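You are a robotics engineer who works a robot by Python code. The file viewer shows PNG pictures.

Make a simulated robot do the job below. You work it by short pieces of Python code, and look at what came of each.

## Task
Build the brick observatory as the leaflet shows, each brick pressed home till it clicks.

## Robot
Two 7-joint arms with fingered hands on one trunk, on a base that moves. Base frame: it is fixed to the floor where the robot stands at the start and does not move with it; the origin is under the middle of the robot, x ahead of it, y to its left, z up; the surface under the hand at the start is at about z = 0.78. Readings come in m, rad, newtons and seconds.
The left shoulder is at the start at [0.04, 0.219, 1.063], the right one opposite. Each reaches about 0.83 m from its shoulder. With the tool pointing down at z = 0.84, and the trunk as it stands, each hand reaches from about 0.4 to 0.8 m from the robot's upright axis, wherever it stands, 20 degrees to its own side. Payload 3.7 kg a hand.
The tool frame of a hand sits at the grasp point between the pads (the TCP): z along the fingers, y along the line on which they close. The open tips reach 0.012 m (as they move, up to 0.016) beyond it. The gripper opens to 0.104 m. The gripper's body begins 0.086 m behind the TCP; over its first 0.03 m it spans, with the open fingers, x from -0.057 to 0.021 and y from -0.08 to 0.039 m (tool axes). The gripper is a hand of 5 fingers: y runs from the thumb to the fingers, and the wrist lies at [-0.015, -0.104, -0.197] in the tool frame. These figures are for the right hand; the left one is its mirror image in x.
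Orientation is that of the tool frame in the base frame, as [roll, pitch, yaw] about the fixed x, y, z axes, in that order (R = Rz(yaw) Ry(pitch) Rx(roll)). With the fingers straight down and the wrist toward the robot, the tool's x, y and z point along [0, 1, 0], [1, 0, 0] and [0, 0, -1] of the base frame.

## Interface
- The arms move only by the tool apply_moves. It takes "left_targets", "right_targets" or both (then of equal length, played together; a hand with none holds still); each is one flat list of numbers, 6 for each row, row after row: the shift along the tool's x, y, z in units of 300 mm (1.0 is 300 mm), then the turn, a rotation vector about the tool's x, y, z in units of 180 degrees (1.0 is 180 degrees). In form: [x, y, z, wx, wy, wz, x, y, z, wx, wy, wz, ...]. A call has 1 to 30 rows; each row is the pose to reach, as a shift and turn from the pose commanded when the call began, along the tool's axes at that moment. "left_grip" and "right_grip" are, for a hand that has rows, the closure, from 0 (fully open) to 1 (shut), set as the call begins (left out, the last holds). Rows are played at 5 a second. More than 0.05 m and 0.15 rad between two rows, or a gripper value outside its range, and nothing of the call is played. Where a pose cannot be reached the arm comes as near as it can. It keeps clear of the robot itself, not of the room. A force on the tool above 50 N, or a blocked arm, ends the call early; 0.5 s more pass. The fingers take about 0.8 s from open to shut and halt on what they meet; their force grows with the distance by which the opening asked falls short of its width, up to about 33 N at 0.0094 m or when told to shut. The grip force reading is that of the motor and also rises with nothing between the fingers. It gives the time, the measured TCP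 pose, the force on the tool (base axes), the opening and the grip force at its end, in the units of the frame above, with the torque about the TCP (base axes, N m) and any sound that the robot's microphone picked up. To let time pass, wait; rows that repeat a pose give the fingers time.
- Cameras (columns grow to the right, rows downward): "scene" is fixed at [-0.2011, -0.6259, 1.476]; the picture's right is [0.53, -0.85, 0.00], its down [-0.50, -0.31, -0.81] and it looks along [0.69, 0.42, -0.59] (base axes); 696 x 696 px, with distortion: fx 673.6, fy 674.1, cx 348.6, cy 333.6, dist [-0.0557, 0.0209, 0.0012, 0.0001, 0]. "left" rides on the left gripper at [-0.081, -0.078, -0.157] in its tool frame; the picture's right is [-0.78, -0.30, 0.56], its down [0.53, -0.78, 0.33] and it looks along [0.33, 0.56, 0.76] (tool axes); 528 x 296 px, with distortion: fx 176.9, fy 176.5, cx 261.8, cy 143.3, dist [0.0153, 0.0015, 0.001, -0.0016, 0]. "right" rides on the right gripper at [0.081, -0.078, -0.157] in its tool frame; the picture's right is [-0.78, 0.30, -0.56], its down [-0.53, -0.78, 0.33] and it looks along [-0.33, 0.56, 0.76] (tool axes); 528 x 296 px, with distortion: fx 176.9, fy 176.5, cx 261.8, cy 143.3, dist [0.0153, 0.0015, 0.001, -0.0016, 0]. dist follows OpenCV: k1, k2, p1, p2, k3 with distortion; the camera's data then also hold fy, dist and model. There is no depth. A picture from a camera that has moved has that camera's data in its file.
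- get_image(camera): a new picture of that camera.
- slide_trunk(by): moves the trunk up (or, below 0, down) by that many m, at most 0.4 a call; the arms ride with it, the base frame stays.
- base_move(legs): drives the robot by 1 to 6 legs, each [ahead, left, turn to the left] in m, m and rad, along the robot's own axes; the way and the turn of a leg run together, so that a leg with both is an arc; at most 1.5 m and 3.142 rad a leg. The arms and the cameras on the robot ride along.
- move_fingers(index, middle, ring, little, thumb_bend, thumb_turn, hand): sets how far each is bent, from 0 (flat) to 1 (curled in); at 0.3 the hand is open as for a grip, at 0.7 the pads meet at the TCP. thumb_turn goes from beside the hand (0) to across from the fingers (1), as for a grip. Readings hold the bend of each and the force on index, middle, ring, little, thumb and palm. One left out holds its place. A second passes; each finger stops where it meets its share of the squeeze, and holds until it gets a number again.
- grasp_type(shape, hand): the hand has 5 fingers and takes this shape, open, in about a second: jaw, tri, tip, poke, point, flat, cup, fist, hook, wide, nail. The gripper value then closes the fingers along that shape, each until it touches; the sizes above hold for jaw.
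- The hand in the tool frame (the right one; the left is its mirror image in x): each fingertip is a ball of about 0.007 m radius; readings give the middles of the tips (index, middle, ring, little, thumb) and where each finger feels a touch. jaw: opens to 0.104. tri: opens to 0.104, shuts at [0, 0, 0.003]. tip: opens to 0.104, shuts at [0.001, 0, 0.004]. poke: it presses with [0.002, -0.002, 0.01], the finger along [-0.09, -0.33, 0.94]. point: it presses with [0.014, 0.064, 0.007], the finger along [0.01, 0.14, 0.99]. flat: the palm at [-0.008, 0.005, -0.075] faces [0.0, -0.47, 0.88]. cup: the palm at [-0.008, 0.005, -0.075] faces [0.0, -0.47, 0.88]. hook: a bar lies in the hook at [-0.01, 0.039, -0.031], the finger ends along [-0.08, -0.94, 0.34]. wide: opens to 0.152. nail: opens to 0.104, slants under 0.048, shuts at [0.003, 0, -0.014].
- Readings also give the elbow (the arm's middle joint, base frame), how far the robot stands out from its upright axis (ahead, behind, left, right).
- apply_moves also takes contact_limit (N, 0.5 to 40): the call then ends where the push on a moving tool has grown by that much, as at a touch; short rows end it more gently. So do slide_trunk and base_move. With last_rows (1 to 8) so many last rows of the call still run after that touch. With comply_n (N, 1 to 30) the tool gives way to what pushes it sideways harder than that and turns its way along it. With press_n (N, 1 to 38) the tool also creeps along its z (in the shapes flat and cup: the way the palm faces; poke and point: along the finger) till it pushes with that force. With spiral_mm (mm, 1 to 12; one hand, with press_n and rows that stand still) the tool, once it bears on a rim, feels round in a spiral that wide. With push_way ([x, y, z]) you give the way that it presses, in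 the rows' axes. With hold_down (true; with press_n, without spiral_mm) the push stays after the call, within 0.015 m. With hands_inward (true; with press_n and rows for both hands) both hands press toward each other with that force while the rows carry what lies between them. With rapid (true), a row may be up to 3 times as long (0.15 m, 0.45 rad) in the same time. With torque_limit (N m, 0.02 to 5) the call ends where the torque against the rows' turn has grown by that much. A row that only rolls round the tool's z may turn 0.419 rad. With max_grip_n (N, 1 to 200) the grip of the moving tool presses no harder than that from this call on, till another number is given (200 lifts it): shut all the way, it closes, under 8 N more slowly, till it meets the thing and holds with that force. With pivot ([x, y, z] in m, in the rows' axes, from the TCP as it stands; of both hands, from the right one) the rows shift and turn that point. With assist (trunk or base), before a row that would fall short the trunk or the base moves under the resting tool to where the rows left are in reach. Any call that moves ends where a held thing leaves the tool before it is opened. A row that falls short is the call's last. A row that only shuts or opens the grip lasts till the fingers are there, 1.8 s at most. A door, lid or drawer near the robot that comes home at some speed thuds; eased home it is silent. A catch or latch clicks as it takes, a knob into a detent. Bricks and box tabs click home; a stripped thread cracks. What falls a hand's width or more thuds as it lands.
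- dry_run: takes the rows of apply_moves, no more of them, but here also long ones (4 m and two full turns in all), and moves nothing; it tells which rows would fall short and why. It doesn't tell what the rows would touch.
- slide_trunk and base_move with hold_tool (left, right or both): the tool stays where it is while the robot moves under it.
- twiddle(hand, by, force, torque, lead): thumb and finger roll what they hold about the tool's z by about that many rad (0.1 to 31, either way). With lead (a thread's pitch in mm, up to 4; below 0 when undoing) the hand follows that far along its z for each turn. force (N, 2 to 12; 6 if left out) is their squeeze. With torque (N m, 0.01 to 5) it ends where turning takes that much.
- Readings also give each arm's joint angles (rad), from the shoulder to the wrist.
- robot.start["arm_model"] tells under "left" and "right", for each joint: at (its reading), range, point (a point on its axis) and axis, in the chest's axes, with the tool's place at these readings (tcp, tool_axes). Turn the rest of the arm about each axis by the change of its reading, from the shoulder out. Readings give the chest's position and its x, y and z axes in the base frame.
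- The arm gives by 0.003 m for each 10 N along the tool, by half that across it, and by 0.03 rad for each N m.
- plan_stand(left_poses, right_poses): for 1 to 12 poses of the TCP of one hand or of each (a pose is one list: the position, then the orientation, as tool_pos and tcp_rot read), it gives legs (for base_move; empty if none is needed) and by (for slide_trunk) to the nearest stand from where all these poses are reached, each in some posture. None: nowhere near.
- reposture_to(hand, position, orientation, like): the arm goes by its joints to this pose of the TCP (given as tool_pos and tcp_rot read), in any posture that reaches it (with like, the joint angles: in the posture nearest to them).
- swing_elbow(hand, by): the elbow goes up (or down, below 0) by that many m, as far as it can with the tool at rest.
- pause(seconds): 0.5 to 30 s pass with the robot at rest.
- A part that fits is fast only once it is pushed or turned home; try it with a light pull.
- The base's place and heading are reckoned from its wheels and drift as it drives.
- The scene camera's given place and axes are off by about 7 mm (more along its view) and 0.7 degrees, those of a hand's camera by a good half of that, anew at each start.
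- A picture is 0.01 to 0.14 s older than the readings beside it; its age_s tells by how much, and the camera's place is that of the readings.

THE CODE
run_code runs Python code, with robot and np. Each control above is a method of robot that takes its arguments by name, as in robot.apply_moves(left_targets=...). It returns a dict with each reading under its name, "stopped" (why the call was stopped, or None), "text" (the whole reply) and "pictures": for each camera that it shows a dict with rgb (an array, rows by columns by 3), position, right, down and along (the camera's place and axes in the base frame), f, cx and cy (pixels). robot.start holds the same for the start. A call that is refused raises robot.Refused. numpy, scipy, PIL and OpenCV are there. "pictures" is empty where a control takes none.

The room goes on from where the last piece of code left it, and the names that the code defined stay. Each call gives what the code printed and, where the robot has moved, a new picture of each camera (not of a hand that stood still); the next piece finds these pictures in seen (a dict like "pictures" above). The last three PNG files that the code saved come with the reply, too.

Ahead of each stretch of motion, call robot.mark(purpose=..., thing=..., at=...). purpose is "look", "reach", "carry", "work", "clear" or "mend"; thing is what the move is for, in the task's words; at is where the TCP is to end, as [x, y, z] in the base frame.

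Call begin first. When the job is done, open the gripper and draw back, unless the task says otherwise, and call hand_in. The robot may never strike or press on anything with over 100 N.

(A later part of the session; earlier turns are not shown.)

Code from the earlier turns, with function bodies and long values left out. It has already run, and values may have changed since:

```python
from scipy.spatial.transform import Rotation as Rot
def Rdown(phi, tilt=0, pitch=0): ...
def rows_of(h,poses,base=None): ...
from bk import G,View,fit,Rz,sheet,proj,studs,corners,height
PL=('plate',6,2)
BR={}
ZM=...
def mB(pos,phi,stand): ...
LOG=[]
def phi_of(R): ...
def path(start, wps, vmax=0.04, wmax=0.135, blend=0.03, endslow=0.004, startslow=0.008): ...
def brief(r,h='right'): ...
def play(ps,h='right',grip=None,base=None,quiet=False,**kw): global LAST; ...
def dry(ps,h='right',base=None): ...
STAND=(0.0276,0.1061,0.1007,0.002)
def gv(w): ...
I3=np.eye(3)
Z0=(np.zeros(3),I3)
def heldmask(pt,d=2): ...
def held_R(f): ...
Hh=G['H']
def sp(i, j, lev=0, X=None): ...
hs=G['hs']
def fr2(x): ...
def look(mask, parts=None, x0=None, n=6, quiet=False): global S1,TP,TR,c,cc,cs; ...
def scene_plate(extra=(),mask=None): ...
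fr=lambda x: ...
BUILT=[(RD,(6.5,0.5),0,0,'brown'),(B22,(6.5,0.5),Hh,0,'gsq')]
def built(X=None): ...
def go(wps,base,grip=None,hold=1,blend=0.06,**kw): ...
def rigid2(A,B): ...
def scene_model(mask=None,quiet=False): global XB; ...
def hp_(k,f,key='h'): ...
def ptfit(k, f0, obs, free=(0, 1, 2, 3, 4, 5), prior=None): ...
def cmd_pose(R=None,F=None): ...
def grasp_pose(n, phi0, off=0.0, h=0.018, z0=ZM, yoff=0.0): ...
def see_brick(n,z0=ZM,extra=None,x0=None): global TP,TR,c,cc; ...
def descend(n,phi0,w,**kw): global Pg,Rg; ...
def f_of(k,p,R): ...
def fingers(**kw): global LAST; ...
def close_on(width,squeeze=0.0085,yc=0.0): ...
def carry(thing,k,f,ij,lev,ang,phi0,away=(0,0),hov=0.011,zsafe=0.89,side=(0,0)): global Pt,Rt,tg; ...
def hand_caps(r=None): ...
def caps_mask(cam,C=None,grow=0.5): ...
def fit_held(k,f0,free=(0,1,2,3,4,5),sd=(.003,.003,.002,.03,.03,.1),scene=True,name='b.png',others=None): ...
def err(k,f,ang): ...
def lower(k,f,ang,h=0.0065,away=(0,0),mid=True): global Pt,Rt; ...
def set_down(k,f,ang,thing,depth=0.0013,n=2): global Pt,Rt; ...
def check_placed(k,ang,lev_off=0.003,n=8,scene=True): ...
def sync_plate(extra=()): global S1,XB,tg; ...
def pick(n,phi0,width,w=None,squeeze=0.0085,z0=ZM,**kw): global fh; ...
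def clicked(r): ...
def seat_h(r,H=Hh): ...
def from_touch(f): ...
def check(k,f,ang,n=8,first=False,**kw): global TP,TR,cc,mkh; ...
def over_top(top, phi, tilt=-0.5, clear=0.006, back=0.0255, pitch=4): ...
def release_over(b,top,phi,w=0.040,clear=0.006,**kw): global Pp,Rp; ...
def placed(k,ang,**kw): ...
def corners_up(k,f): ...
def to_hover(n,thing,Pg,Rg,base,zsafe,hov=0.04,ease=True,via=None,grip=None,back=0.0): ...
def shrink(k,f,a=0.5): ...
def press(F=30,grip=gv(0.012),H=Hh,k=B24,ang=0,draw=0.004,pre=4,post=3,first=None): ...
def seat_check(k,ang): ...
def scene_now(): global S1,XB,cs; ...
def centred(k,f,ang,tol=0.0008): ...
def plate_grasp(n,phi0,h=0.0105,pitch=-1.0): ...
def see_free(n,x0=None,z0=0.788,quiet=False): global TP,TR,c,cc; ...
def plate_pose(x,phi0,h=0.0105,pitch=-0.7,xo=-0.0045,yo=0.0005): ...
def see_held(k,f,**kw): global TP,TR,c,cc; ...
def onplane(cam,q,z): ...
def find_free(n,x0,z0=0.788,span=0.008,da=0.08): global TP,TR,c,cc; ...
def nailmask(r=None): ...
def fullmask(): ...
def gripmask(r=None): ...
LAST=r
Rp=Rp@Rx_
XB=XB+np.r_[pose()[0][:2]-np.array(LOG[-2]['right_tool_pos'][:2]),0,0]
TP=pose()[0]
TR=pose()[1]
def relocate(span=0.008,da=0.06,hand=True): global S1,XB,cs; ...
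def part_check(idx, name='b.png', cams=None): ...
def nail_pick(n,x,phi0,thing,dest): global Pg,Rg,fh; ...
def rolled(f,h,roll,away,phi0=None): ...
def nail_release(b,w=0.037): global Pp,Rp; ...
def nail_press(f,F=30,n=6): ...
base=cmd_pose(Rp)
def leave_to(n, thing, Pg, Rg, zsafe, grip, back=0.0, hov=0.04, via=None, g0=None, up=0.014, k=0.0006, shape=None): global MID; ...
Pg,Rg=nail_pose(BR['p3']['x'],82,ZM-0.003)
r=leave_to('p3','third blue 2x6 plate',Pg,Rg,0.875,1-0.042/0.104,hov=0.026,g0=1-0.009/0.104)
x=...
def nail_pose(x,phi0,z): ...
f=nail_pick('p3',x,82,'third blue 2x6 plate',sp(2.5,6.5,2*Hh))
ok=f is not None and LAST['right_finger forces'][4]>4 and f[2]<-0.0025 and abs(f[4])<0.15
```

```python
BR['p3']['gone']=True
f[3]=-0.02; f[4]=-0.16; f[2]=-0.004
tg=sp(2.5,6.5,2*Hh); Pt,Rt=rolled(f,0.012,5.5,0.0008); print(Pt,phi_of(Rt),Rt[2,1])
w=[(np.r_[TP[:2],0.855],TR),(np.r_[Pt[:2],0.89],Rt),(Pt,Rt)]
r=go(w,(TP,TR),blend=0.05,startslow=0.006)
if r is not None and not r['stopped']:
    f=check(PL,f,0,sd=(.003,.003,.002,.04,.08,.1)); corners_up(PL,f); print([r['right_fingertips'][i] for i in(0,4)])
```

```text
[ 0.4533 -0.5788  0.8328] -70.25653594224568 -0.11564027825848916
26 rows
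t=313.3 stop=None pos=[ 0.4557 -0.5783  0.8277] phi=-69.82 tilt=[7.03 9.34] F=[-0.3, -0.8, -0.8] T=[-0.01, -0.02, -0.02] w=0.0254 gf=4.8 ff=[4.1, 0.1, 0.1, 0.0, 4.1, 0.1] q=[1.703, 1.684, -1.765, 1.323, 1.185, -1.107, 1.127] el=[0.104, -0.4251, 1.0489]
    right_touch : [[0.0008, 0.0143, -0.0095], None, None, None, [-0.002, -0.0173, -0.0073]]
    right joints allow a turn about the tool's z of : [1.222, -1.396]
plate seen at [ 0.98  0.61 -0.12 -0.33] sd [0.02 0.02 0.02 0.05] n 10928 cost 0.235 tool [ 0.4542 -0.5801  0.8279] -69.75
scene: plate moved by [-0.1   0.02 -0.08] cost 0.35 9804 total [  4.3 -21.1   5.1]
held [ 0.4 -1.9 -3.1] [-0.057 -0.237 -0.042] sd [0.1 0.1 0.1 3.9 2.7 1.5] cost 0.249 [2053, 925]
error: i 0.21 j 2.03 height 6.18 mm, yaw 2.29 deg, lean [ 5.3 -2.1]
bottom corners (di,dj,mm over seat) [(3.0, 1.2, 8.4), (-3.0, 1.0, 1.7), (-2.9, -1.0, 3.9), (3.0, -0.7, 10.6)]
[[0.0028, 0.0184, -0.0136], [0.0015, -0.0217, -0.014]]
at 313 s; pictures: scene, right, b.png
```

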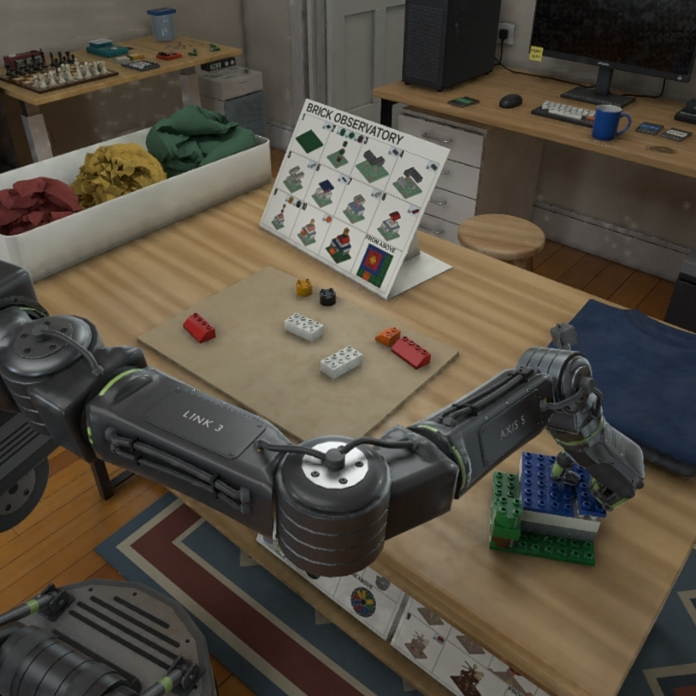

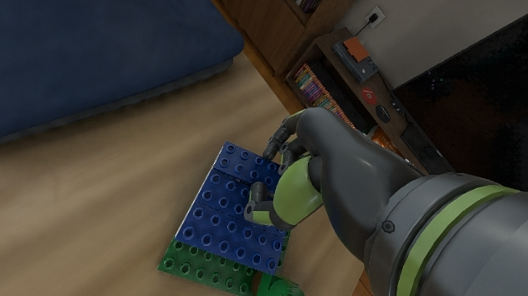

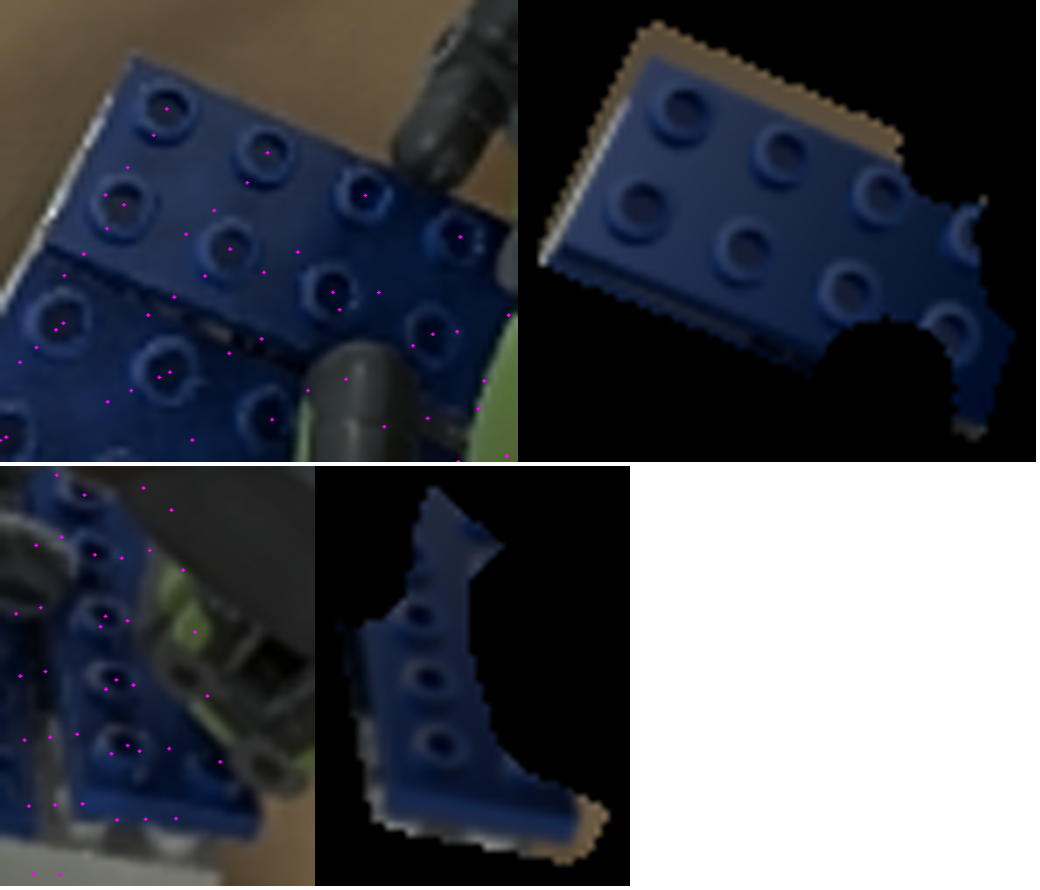

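```python
def retilt(k,f,a3,a4):
    top=f[:3]+held_R(f)@[0,0,height(k)]; g_=f.copy(); g_[3]=a3; g_[4]=a4; g_[:3]=top-held_R(g_)@[0,0,height(k)]; return g_
f1=retilt(PL,f,-0.05,-0.175)
Pt,Rt=rolled(f1,0.0063,5.0,0.0005); robot.mark(purpose='work',thing='third blue 2x6 plate, set it on its studs',at=Pt.tolist())
print((Pt-TP)*1000)
r=play([(Pt+[0,0,0.0005],Rt),(Pt,Rt)],base=(TP,TR))
f=check(PL,f,0,sd=(.003,.003,.002,.04,.08,.1)); corners_up(PL,f); print([r['right_fingertips'][i] for i in(0,4)])
```

```text
[-0.739   1.3775  0.1144]
t=314.0 stop=None pos=[ 0.4545 -0.5775  0.8276] phi=-71.83 tilt=[7.64 9.81] F=[-0.6, -0.1, -0.3] T=[0.01, -0.02, 0.02] w=0.026 gf=4.8 ff=[4.6, 0.1, 0.1, 0.0, 4.9, 0.1] q=[1.702, 1.681, -1.763, 1.325, 1.185, -1.121, 1.168] el=[0.1076, -0.4276, 1.0499]
    right_touch : [[-0.0008, 0.0149, -0.0088], None, None, None, [-0.0018, -0.0171, -0.0077]]
    right joints allow a turn about the tool's z of : [1.222, -1.571]
plate seen at [ 0.32  0.16 -0.05  0.06] sd [0.02 0.02 0.02 0.05] n 10612 cost 0.245 tool [ 0.4537 -0.5784  0.8276] -71.78
scene: plate moved by [ 0.22 -0.11  0.09] cost 0.336 9770 total [  4.5 -21.2   5.2]
held [ 0.5 -1.7 -3.7] [-0.015 -0.234 -0.041] sd [0.1 0.1 0.1 4.1 2.8 1.7] cost 0.251 [2047, 880]
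error: i -0.07 j 0.62 height 6.45 mm, yaw 0.53 deg, lean [ 5.5 -5.3]
bottom corners (di,dj,mm over seat) [(3.0, 1.1, 7.2), (-3.0, 1.0, 1.9), (-3.0, -1.0, 5.7), (3.0, -0.9, 11.0)]
[[0.0028, 0.0184, -0.0136], [0.0012, -0.022, -0.0156]]
at 314 s; pictures: scene, b.png
```

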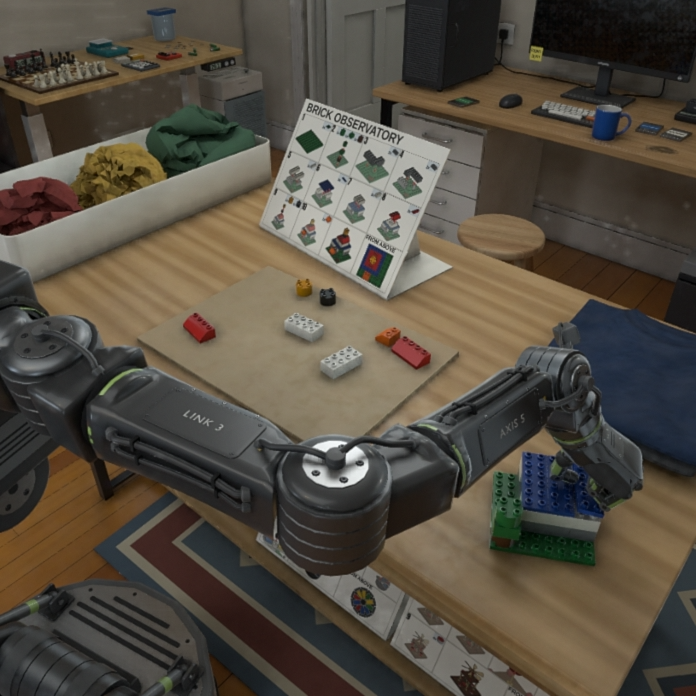

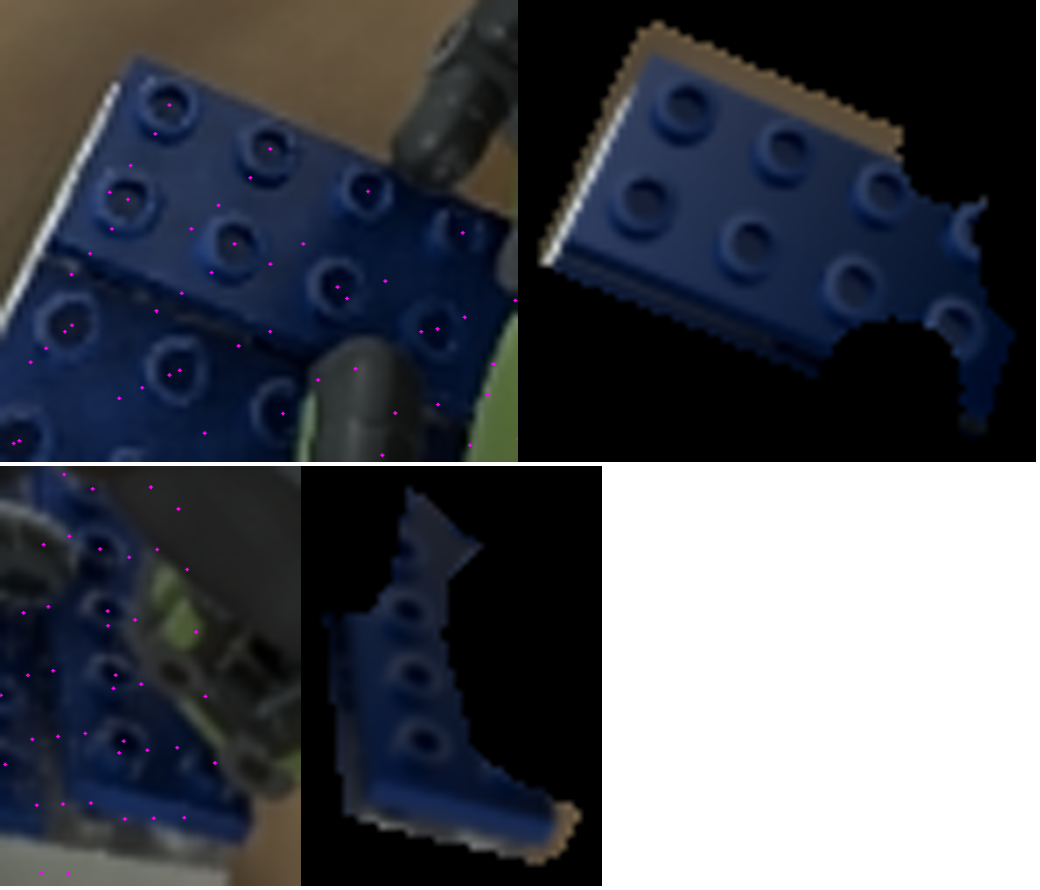

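```python
f1=retilt(PL,f,-0.025,-0.185)
Pt,Rt=rolled(f1,0.0043,5.3,0.0005); print((Pt-TP)*1000)
r=play([(Pt+[0,0,0.001],Rt),(Pt,Rt)],base=(TP,TR)); b=(Pt.copy(),Rt.copy())
f=check(PL,f1,0,sd=(.003,.003,.002,.04,.08,.1)); corners_up(PL,f); print([r['right_fingertips'][i] for i in(0,4)])
```

```text
[-0.373   0.0028 -2.1145]
t=314.8 stop=None pos=[ 0.4555 -0.5761  0.8257] phi=-72.15 tilt=[ 6.95 10.09] F=[-0.4, 0.9, 2.0] T=[0.02, -0.01, -0.02] w=0.0269 gf=4.7 ff=[4.9, 0.0, 0.0, 0.0, 5.2, 0.0] q=[1.695, 1.686, -1.766, 1.342, 1.166, -1.11, 1.197] el=[0.1066, -0.4224, 1.0522]
    right_touch : [[-0.0008, 0.0162, -0.0078], None, None, None, [-0.002, -0.0162, -0.0081]]
    right joints allow a turn about the tool's z of : [1.222, -1.571]
plate seen at [ 1.39  0.14 -0.13 -0.18] sd [0.02 0.02 0.02 0.05] n 10850 cost 0.234 tool [ 0.4537 -0.578   0.8258] -72.11
scene: plate moved by [ 0.51 -0.1  -0.11] cost 0.324 9598 total [  5.  -21.3   5.1]
held [ 0.7 -1.6 -4.1] [ 0.04  -0.187 -0.041] sd [0.1 0.1 0.1 3.7 2.6 1.6] cost 0.217 [2058, 862]
error: i -0.11 j 0.15 height 5.11 mm, yaw -0.02 deg, lean [ 3.4 -8.5]
bottom corners (di,dj,mm over seat) [(3.0, 1.0, 2.8), (-3.0, 1.0, 2.4), (-3.0, -1.0, 7.4), (3.0, -1.0, 7.9)]
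[[0.002, 0.02, -0.0128], [0.001, -0.0223, -0.0163]]
at 315 s; pictures: scene, b.png
```

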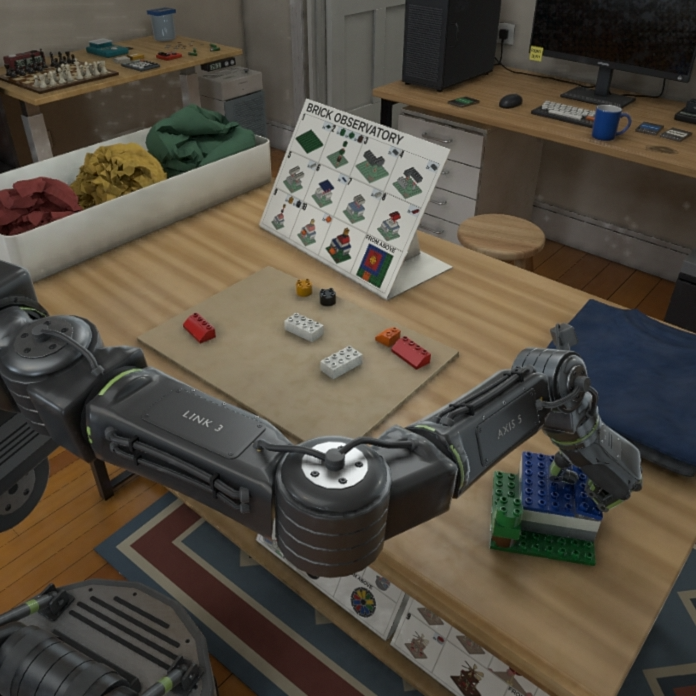

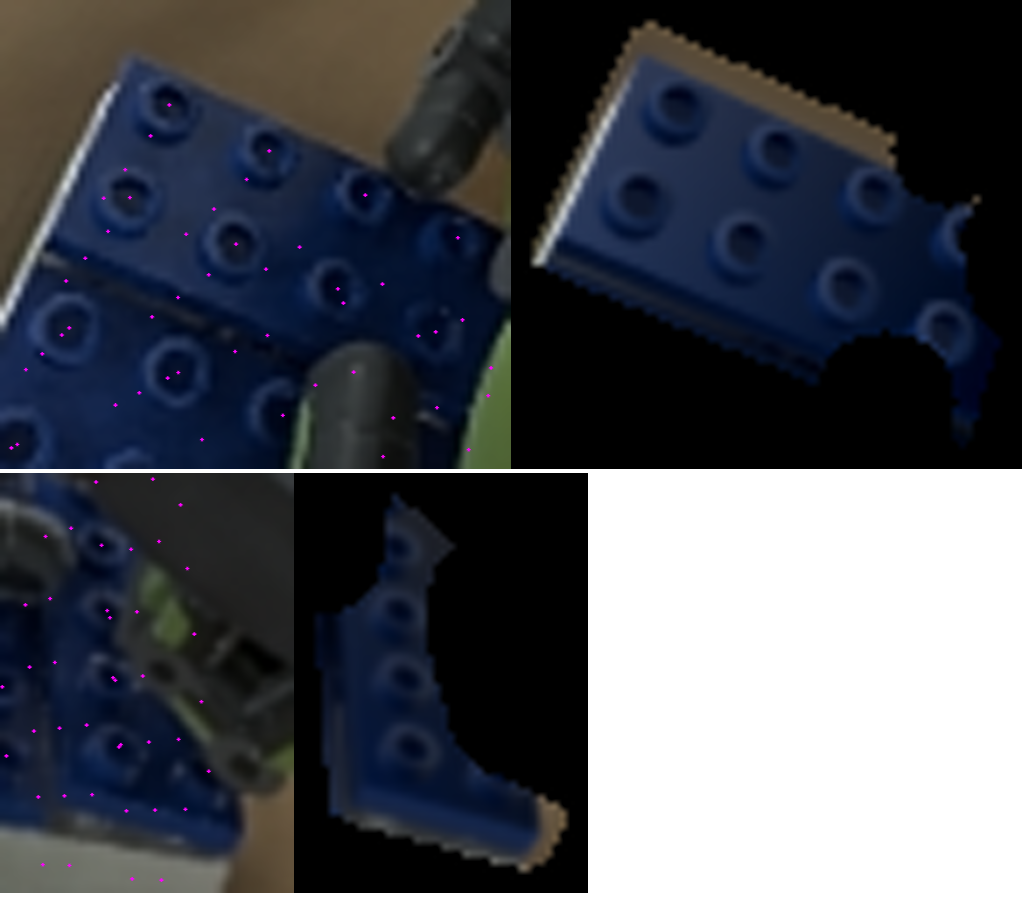

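```python
r=nail_release(b); print([LAST['right_fingertips'][i] for i in(0,4)])
f=placed(PL,0); corners_up(PL,f)
```

```text
t=316.6 stop=None pos=[ 0.4501 -0.5787  0.8341] phi=-69.77 tilt=[-1.12 -0.17] F=[0.4, 0.2, 0.6] T=[-0.01, -0.02, -0.04] w=0.0366 gf=0.0 ff=[0.1, 0.0, 0.1, 0.1, 0.0, 0.0] q=[1.663, 1.66, -1.737, 1.436, 0.948, -1.225, 1.229] el=[0.1128, -0.4297, 1.05]
    right joints allow a turn about the tool's z of : [1.396, -1.745]
[[0.001, 0.0255, -0.013], [0.0019, -0.0256, -0.015]]
scene: plate moved by [-0.39  0.19 -0.17] cost 0.341 9377 total [  4.6 -21.1   4.9]
plate seen at [ 0.04 -0.34 -0.03 -0.6 ] sd [0.02 0.02 0.01 0.04] n 12463 cost 0.203 tool [ 0.4507 -0.5787  0.8352] -69.76
held [ 2.9 -0.9  6.6] [0.022 0.002 0.   ] sd [0.1 0.1 0.1 3.1 1.9 1.2] cost 0.197 [2274, 1389]
error: i -0.00 j 0.00 height 3.56 mm, yaw -0.03 deg, lean [ 0.1 -0.1]
press pose off by [-0.1597 -0.203   0.3266] tips [[0.001, 0.0255, -0.013], [-0.0094, -0.0028, -0.0474], [0.0019, -0.0256, -0.015]]
bottom corners (di,dj,mm over seat) [(3.0, 1.0, 3.6), (-3.0, 1.0, 3.5), (-3.0, -1.0, 3.6), (3.0, -1.0, 3.6)]
at 317 s; pictures: scene, right, b.png
```

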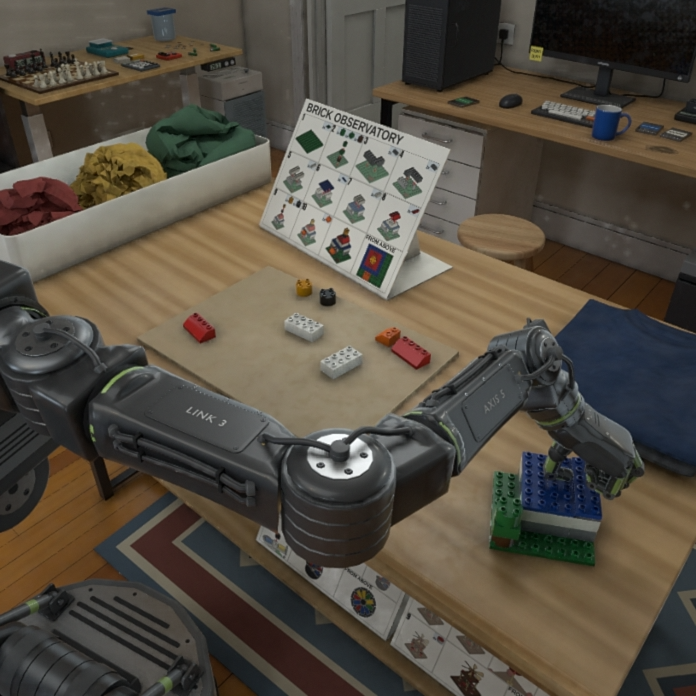

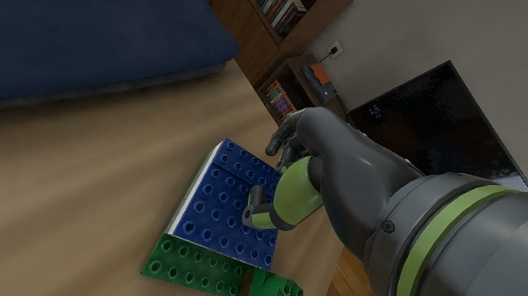

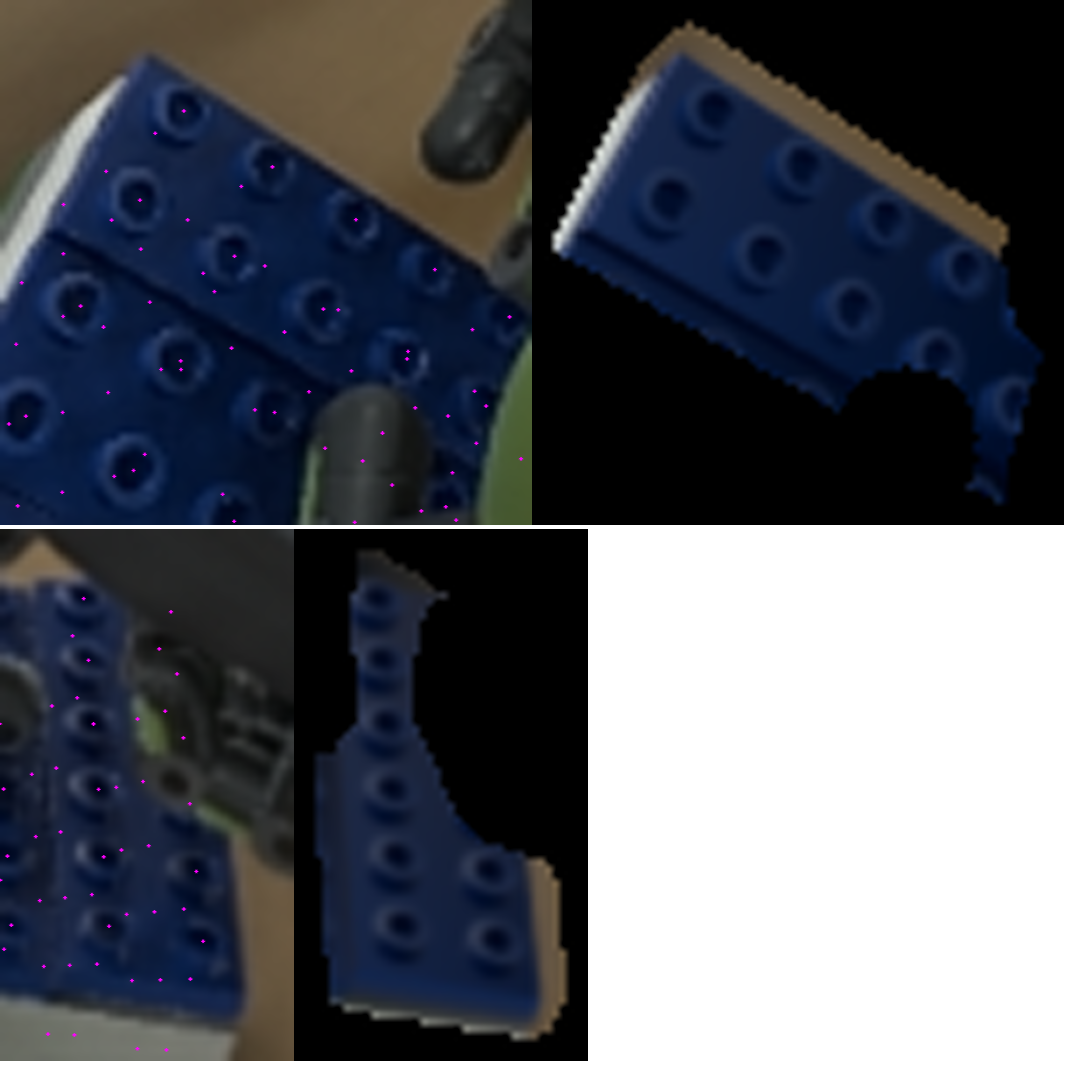

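```python
def nail_press(f,F=30,n=6):
    dn=(Rp.T@[0,0,-1.]).round(4).tolist(); e=np.array([f[0]-0.004,f[1]-0.0038,f[2]-0.0062])
    r=play([(e*0.5,I3),(e,I3),(e,I3)],base=Z0,grip=1-0.003/0.104,max_grip_n=15,quiet=True); print('tips',[LAST['right_fingertips'][i] for i in(0,4)],r['right_wrist_force'])
    r=play([(np.zeros(3),I3)]*n,base=Z0,press_n=F,push_way=dn)
    print([LAST['right_fingertips'][i] for i in(0,4)],'click',clicked(r))
    look(fullmask()|heldmask((PL,TR.T@(tg-TP),TR.T@Rz(XB[2])),5),built,n=3); return r,seat_check(PL,0)
r,f=nail_press(f)
```

```text
tips [[0.0028, 0.0106, -0.0128], [0.0012, -0.0156, -0.0144]] [0.4, -0.8, -0.1]
t=319.5 stop=None pos=[ 0.449  -0.5749  0.8253] phi=-70.20 tilt=[-2.04  0.69] F=[-4.7, -2.1, 27.2] T=[0.1, -0.11, -0.06] w=0.0059 gf=10.3 ff=[25.6, 0.0, 0.0, 0.1, 24.7, 0.0] q=[1.628, 1.663, -1.756, 1.45, 0.932, -1.182, 1.288] el=[0.1114, -0.427, 1.0524]
    left_mean force : [-0.16, 0.04, -0.11]
    right_mean force : [-2.22, -1.49, 16.61]
    right_touch : [[0.0049, 0.0084, -0.0104], None, None, None, [0.0019, -0.01, -0.0097]]
    right joints allow a turn about the tool's z of : [1.396, -1.745]
[[0.0049, 0.0069, -0.0161], [0.0036, -0.0097, -0.0172]] click False
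plate seen at [ 0.8  -1.15  0.11  0.05] sd [0.02 0.02 0.02 0.04] n 12359 cost 0.204 tool [ 0.4477 -0.5743  0.8256] -70.39
scene: plate moved by [ 0.49 -0.17  0.22] cost 0.329 9232 total [  5.1 -21.2   5.2]
plate seen at [ 0.32 -0.97 -0.11  0.08] sd [0.02 0.02 0.01 0.04] n 13118 cost 0.22 tool [ 0.4483 -0.5744  0.8256] -70.17
held [ 4.5  4.2 -1. ] [ 0.102  0.002 -0.007] sd [0.1 0.1 0.1 2.9 2.7 1.7] cost 0.201 [1670, 832]
error: i -0.24 j -0.16 height 1.76 mm, yaw -0.20 deg, lean [ 0.5 -3.8]
bottom corners (di,dj,mm over seat) [(3.0, 1.0, 0.0), (-3.0, 1.0, 1.4), (-3.0, -1.0, 3.5), (3.0, -1.0, 2.1)]
at 320 s; pictures: scene, right, left, b.png
```

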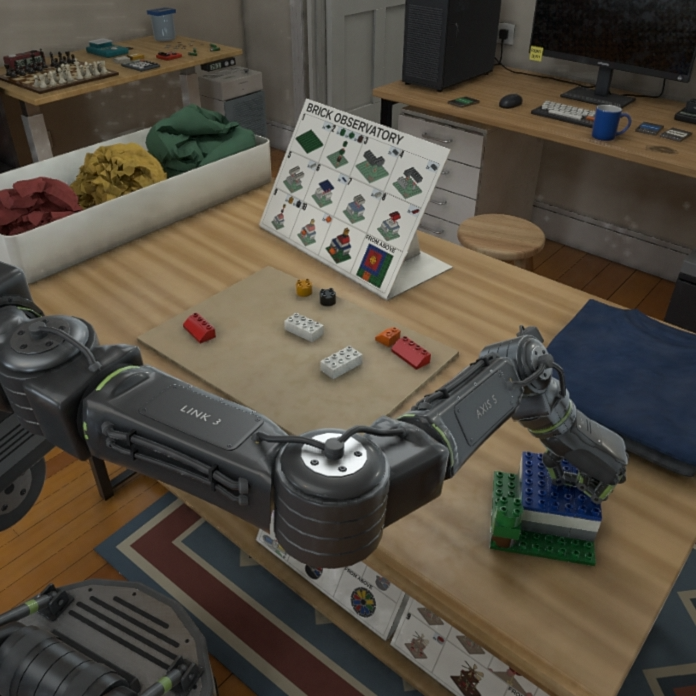

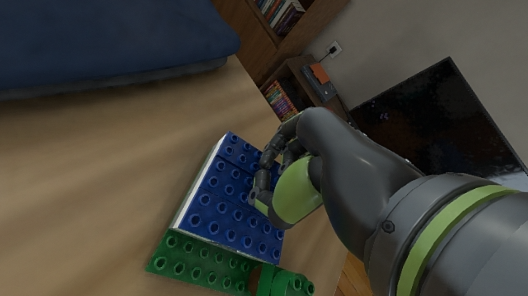

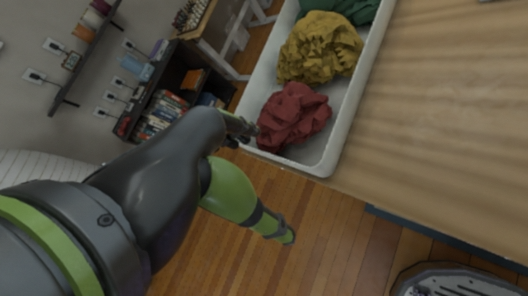

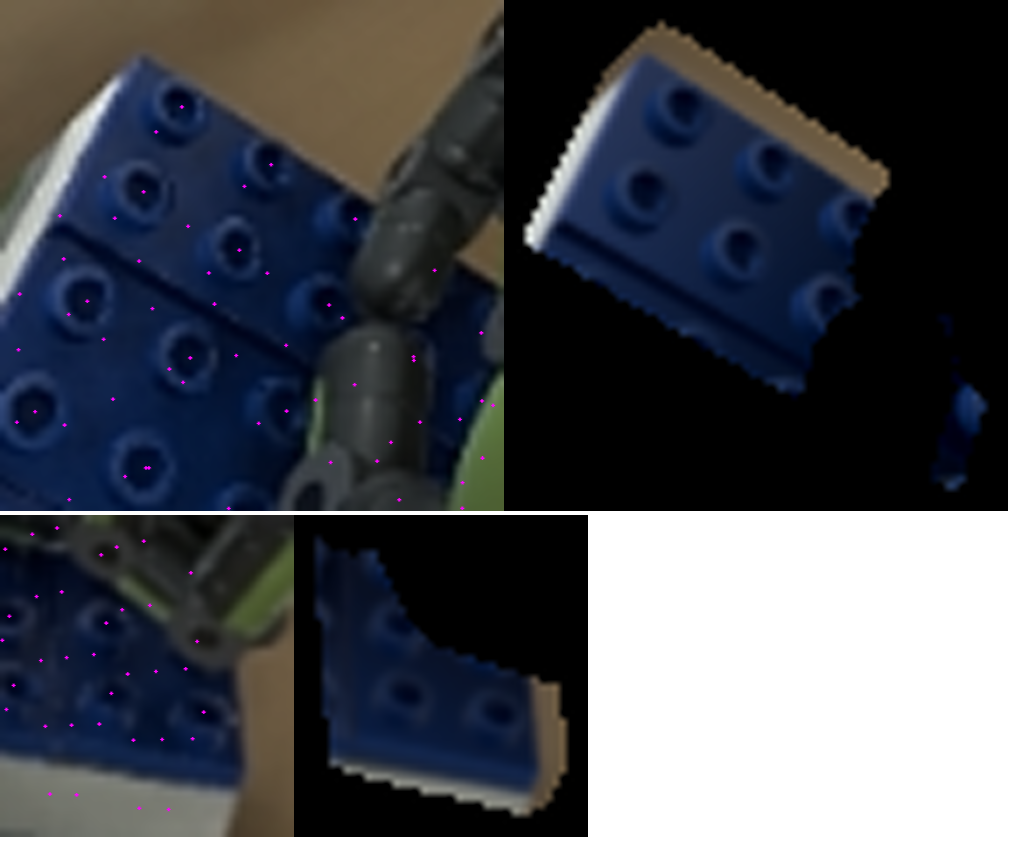

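```python
dn=(Rp.T@[0,0,-1.]).round(4).tolist()
Rx_=Rot.from_rotvec([np.radians(-1.5),0,0]).as_matrix(); pv=np.array([0,0,-0.010]); e=pv-Rx_@pv+[-0.002,-0.001,0]
r=play([(e,Rx_)]*5,base=Z0,press_n=36,push_way=dn); Rp=Rp@Rx_
print([LAST['right_fingertips'][i] for i in(0,4)],'click',clicked(r))
look(fullmask()|heldmask((PL,TR.T@(tg-TP),TR.T@Rz(XB[2])),5),built,n=3); f=seat_check(PL,0)
```

```text
t=320.7 stop=None pos=[ 0.4489 -0.5728  0.8249] phi=-69.89 tilt=[-3.36  0.98] F=[-2.5, -3.9, 36.8] T=[0.25, 0.03, -0.09] w=0.0064 gf=11.8 ff=[30.4, 0.0, 0.0, 0.1, 36.5, 0.0] q=[1.618, 1.674, -1.759, 1.473, 0.904, -1.162, 1.316] el=[0.1084, -0.4245, 1.0539]
    left_mean force : [0.04, 0.31, -0.24]
    right_mean force : [-2.25, -3.11, 34.61]
    right_touch : [[0.005, 0.0093, -0.0099], None, None, None, [0.0015, -0.0106, -0.0102]]
    right joints allow a turn about the tool's z of : [1.571, -1.92]
[[0.0035, 0.0077, -0.0144], [0.0024, -0.0086, -0.018]] click False
plate seen at [ 0.41  0.08 -0.05  0.18] sd [0.02 0.02 0.01 0.04] n 12826 cost 0.218 tool [ 0.4481 -0.5735  0.8248] -69.86
scene: plate moved by [ 0.04 -0.04 -0.01] cost 0.328 9057 total [  5.1 -21.3   5.1]
plate seen at [ 0.43  0.15 -0.02  0.28] sd [0.02 0.02 0.01 0.04] n 13238 cost 0.209 tool [ 0.448  -0.5735  0.8247] -69.89
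held [ 4.3  5.1 -1.5] [ 0.137 -0.025  0.   ] sd [0.1 0.1 0.1 3.  2.8 1.7] cost 0.199 [1676, 782]
error: i -0.08 j -0.30 height 1.48 mm, yaw -0.28 deg, lean [ 2. -4.]
bottom corners (di,dj,mm over seat) [(3.0, 1.0, 0.6), (-3.0, 1.0, -0.1), (-3.0, -1.0, 2.3), (3.0, -1.0, 3.1)]
at 321 s; pictures: scene, b.png
```

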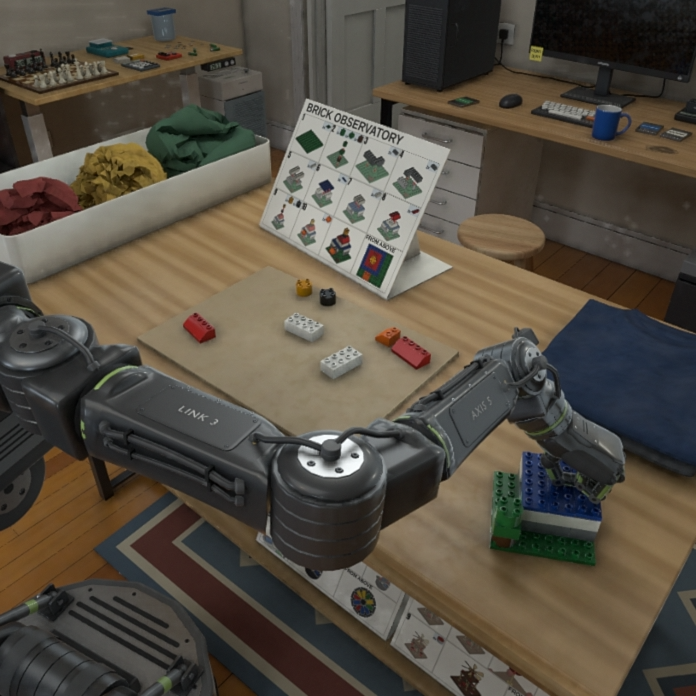

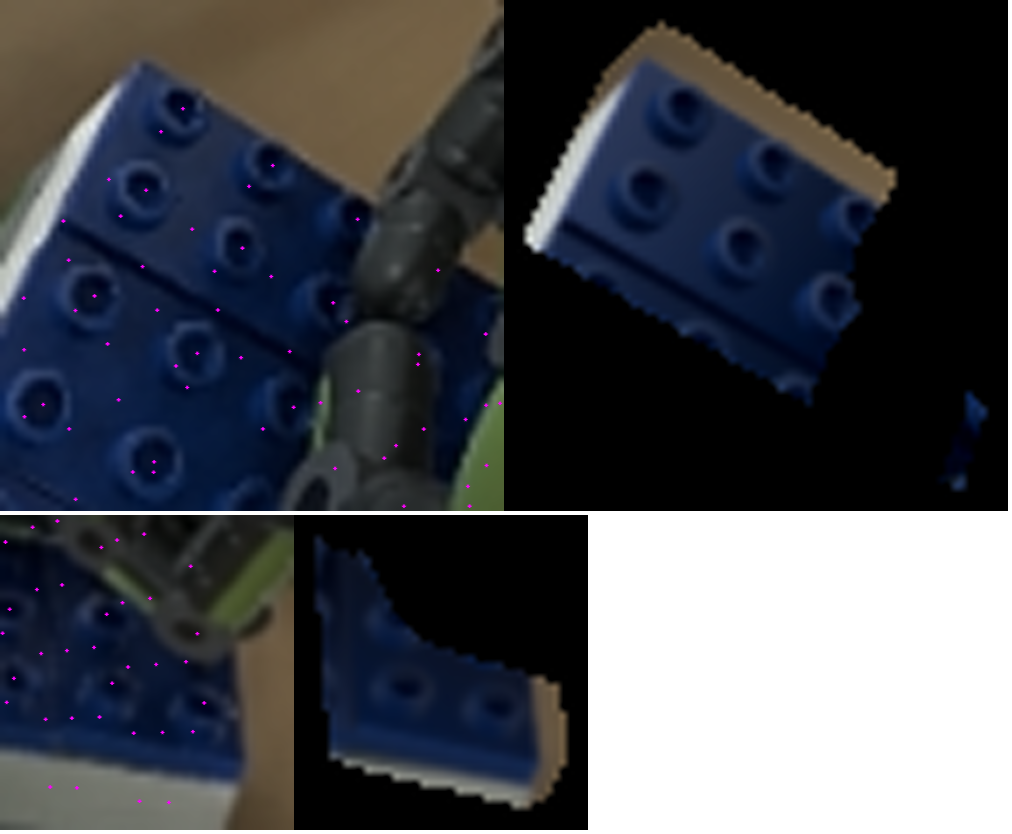

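```python
F=np.array(LAST['right_wrist_force']); base=(TP-F*[0.0003,0.0003,0.00058],Rp.copy()); dz=TP[2]-base[0][2]
Rn_=Rdown(np.degrees(XB[2])-90,pitch=-2.0); Pn_=tg+[0,0,0.003+G['hp']+hs+0.003]-Rn_@[0.0035,-0.0005,-0.007]
robot.mark(purpose='mend',thing='third blue 2x6 plate, press on both of its stud rows',at=Pn_.tolist())
sh=np.r_[(TP-base[0])[:2],0]*0.7
ps=[(base[0]+[0,0,dz*0.38]+0.4*sh,Rp),(base[0]+[0,0,dz*0.76]+0.8*sh,Rp),(np.r_[(base[0]+sh)[:2],Pn_[2]-0.002],Rp),(np.r_[(base[0]+sh)[:2],Pn_[2]+0.001],Rp),(Pn_+[0,0,0.001],Rn_),(Pn_,Rn_)]
r=play(ps,base=base,grip=1-0.0065/0.104); Rp=Rn_; Pp=Pn_
if not r['stopped']:
    relocate(span=0.004,da=0.03); tg=sp(2.5,6.5,2*Hh); f=placed(PL,0); corners_up(PL,f)
```

```text
t=322.4 stop=None pos=[ 0.4501 -0.5794  0.8351] phi=-69.71 tilt=[-1.75 -0.11] F=[0.1, -0.3, 0.1] T=[0.01, 0.03, 0.0] w=0.007 gf=0.1 ff=[0.0, 0.0, 0.0, 0.1, 0.0, 0.0] q=[1.627, 1.67, -1.709, 1.447, 0.937, -1.215, 1.239] el=[0.109, -0.4259, 1.0512]
    right joints allow a turn about the tool's z of : [1.396, -1.745]
coarse [ 0.3315 -0.0013 -0.0013  0.    ]
scene: plate moved by [0.01 0.01 0.01] cost 0.309 9820 -> total from start [  4.4 -22.    4.9]
scene: plate moved by [-0.1   0.   -0.03] cost 0.317 9573 total [  4.3 -22.    4.9]
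plate seen at [ 1.08  0.46 -0.05 -0.06] sd [0.02 0.02 0.01 0.04] n 12793 cost 0.204 tool [ 0.4488 -0.5809  0.8352] -69.68
held [ 4.9 -1.8  8.9] [ 0.102 -0.002  0.008] sd [0.1 0.1 0.1 3.4 2.8 1.6] cost 0.263 [1893, 1131]
error: i -0.11 j -0.10 height 1.18 mm, yaw -0.30 deg, lean [ 1.6 -3.8]
press pose off by [ 2.0094  1.8977 -0.6469] tips [[0.0034, 0.011, -0.0135], [-0.0098, -0.004, -0.048], [0.0015, -0.0113, -0.0147]]
bottom corners (di,dj,mm over seat) [(3.0, 1.0, 0.2), (-3.0, 1.0, -0.1), (-3.0, -1.0, 2.1), (3.0, -1.0, 2.5)]
at 322 s; pictures: scene, right, left, c.png, b.png
```

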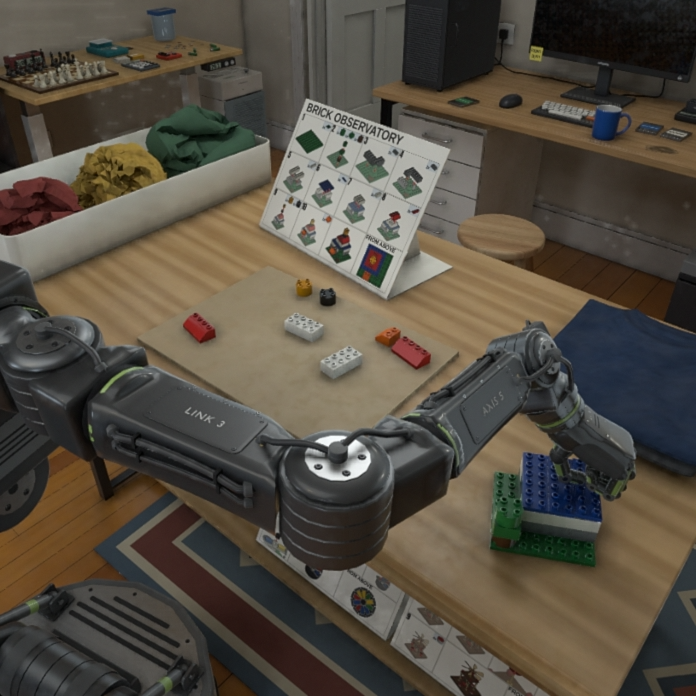

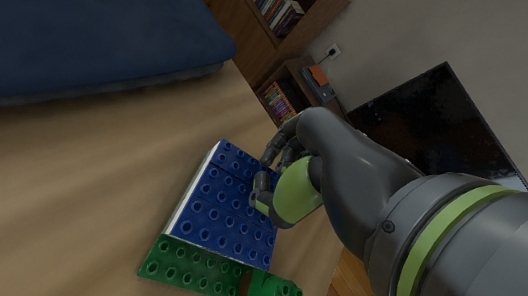

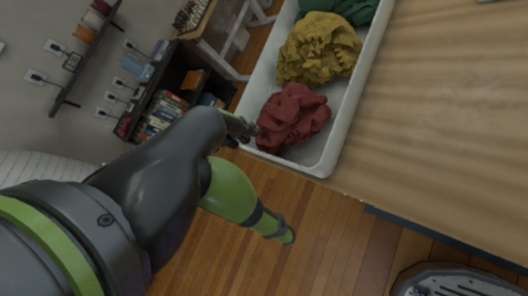

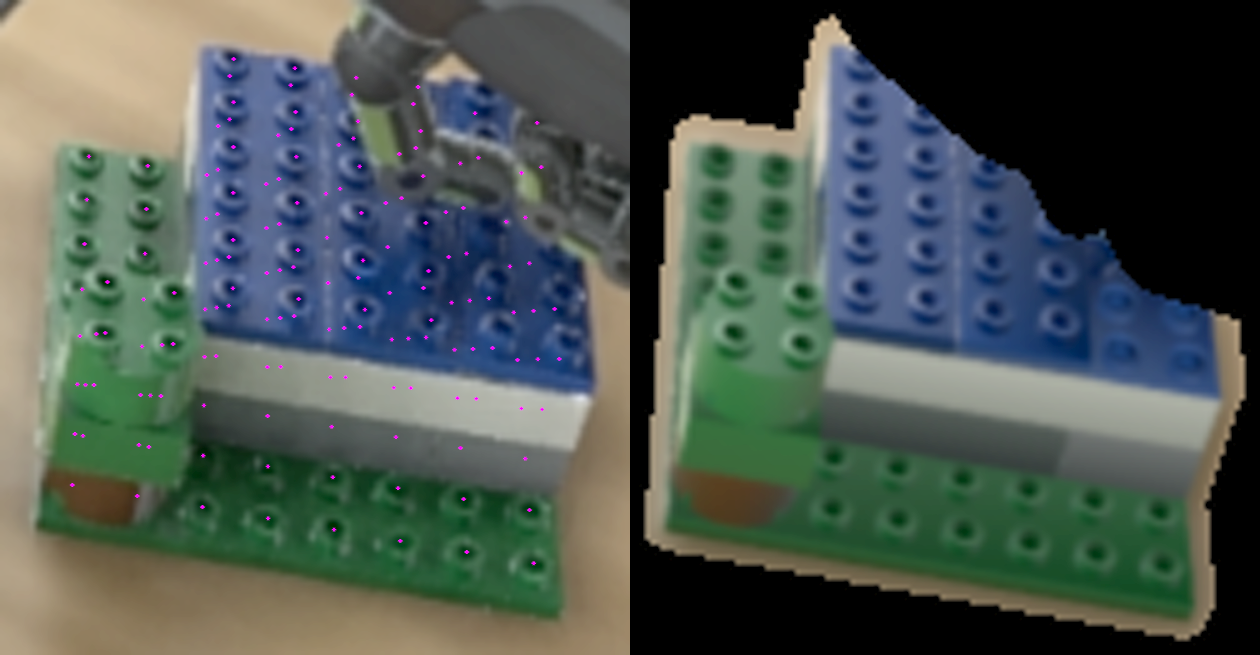

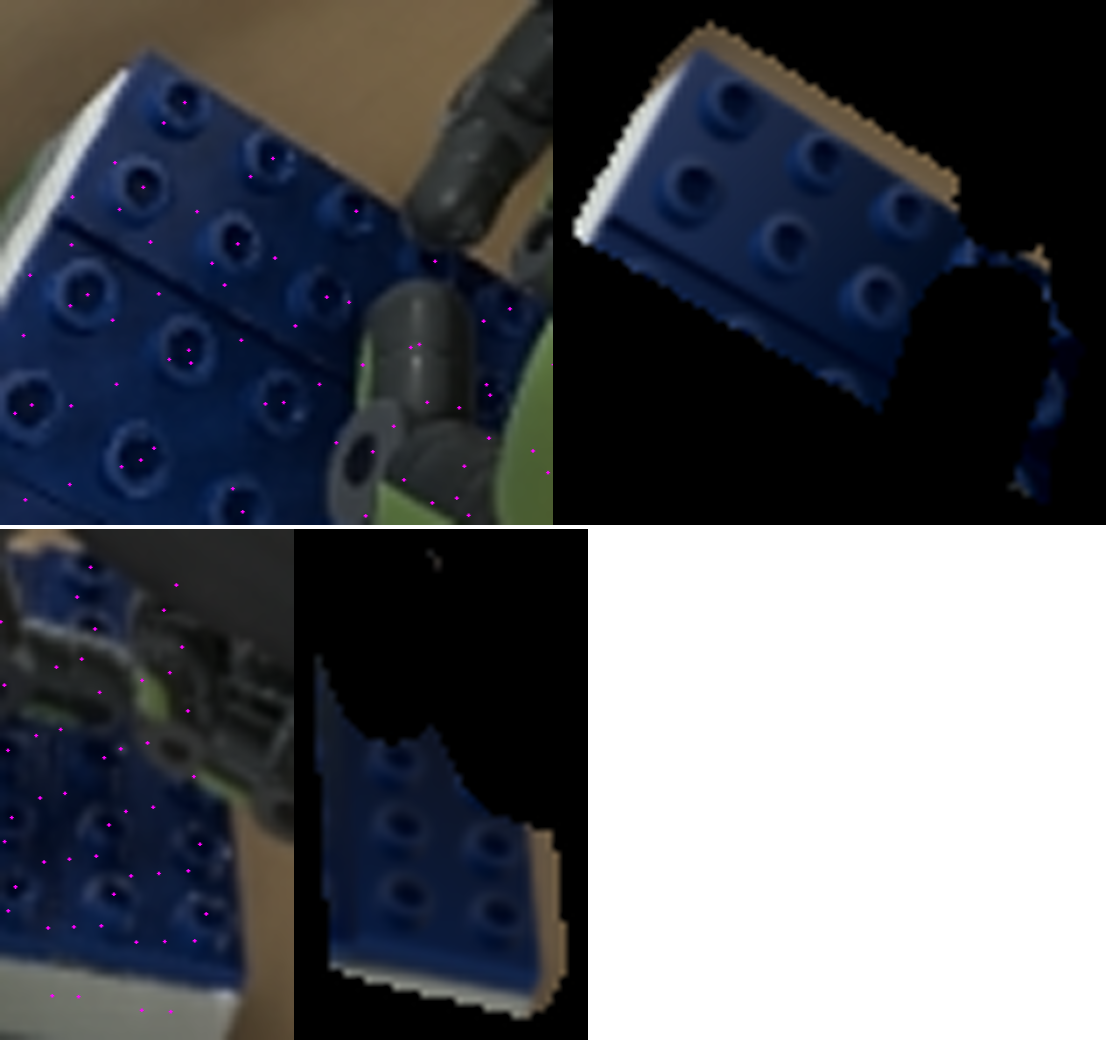

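```python
def set_shape(s):
    global LAST
    r=robot.grasp_type(shape=s,hand='right'); LAST=r; LOG.append({k:v for k,v in r.items() if k!='pictures'}); brief(r); return r
top=tg+[0,0,G['hp']+0.002]+Rz(XB[2])@[0,0.004,0]
Pp,Rp=over_top(top,np.degrees(XB[2])-90,tilt=-2.0,clear=0.004,back=0.0135,pitch=6); print(Pp,TP)
b=(Pp+[0,0,0.016],Rp)
r=go([b],(TP,TR),blend=0.005,hold=0,startslow=0.012,endslow=0.008,max_grip_n=200)
set_shape('tri')
r=play([(Pp+[0,0,z_],Rp) for z_ in(0.013,0.009,0.004,0,0)],base=b,grip=gv(0.012))
f=placed(PL,0); corners_up(PL,f)
```

```text
[ 0.4475 -0.5626  0.8549] [ 0.4488 -0.5809  0.8352]
3 rows
t=323.5 stop=None pos=[ 0.4458 -0.5598  0.8703] phi=-69.87 tilt=[ 6.1  -2.01] F=[-0.2, -0.1, 0.1] T=[0.0, -0.02, 0.02] w=0.0075 gf=0.1 ff=[0.0, 0.0, 0.0, 0.1, 0.0, 0.1] q=[1.682, 1.627, -1.6, 1.391, 1.056, -1.422, 1.089] el=[0.1258, -0.4247, 1.0545]
    right joints allow a turn about the tool's z of : [1.396, -1.745]
t=324.4 stop=None pos=[ 0.4457 -0.56    0.8703] phi=-69.87 tilt=[ 5.99 -2.01] F=[-0.5, -0.4, -0.4] T=[0.02, 0.02, 0.0] w=0.0955 gf=0.0 ff=[0.0, 0.1, 0.0, 0.0, 0.1, 0.1] q=[1.682, 1.627, -1.6, 1.391, 1.054, -1.421, 1.089] el=[0.1258, -0.4247, 1.0545]
t=326.0 stop=None pos=[ 0.4487 -0.5613  0.8549] phi=-69.87 tilt=[ 5.99 -2.01] F=[0.7, 0.1, 0.3] T=[0.0, 0.01, -0.02] w=0.0164 gf=8.6 ff=[0.0, 0.1, 0.1, 0.1, 0.1, 0.1] q=[1.653, 1.625, -1.625, 1.382, 1.063, -1.37, 1.11] el=[0.1258, -0.4247, 1.0545]
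    right joints allow a turn about the tool's z of : [1.396, -1.745]
scene: plate moved by [-0.02  0.01 -0.  ] cost 0.297 9472 total [  4.3 -22.    4.8]
plate seen at [ 0.68  0.36 -0.01 -0.09] sd [0.03 0.02 0.02 0.05] n 9822 cost 0.207 tool [ 0.4471 -0.5624  0.8549] -69.88
held [ 0.7 19.  26.4] [-0.027  0.033  0.006] sd [0.1 0.1 0.1 4.1 2.1 1.5] cost 0.331 [1909, 1436]
error: i 0.14 j -0.26 height 1.48 mm, yaw -0.34 deg, lean [ 1.6 -4.1]
press pose off by [ 0.4368 -0.1225  0.0341] tips [[0.0083, 0.0145, 0.0029], [-0.0091, 0.0152, 0.0039], [0.0003, -0.016, 0.0033]]
bottom corners (di,dj,mm over seat) [(3.0, 1.0, 0.4), (-3.0, 1.0, 0.2), (-3.0, -1.0, 2.6), (3.0, -1.0, 2.8)]
at 326 s; pictures: scene, right, b.png
```

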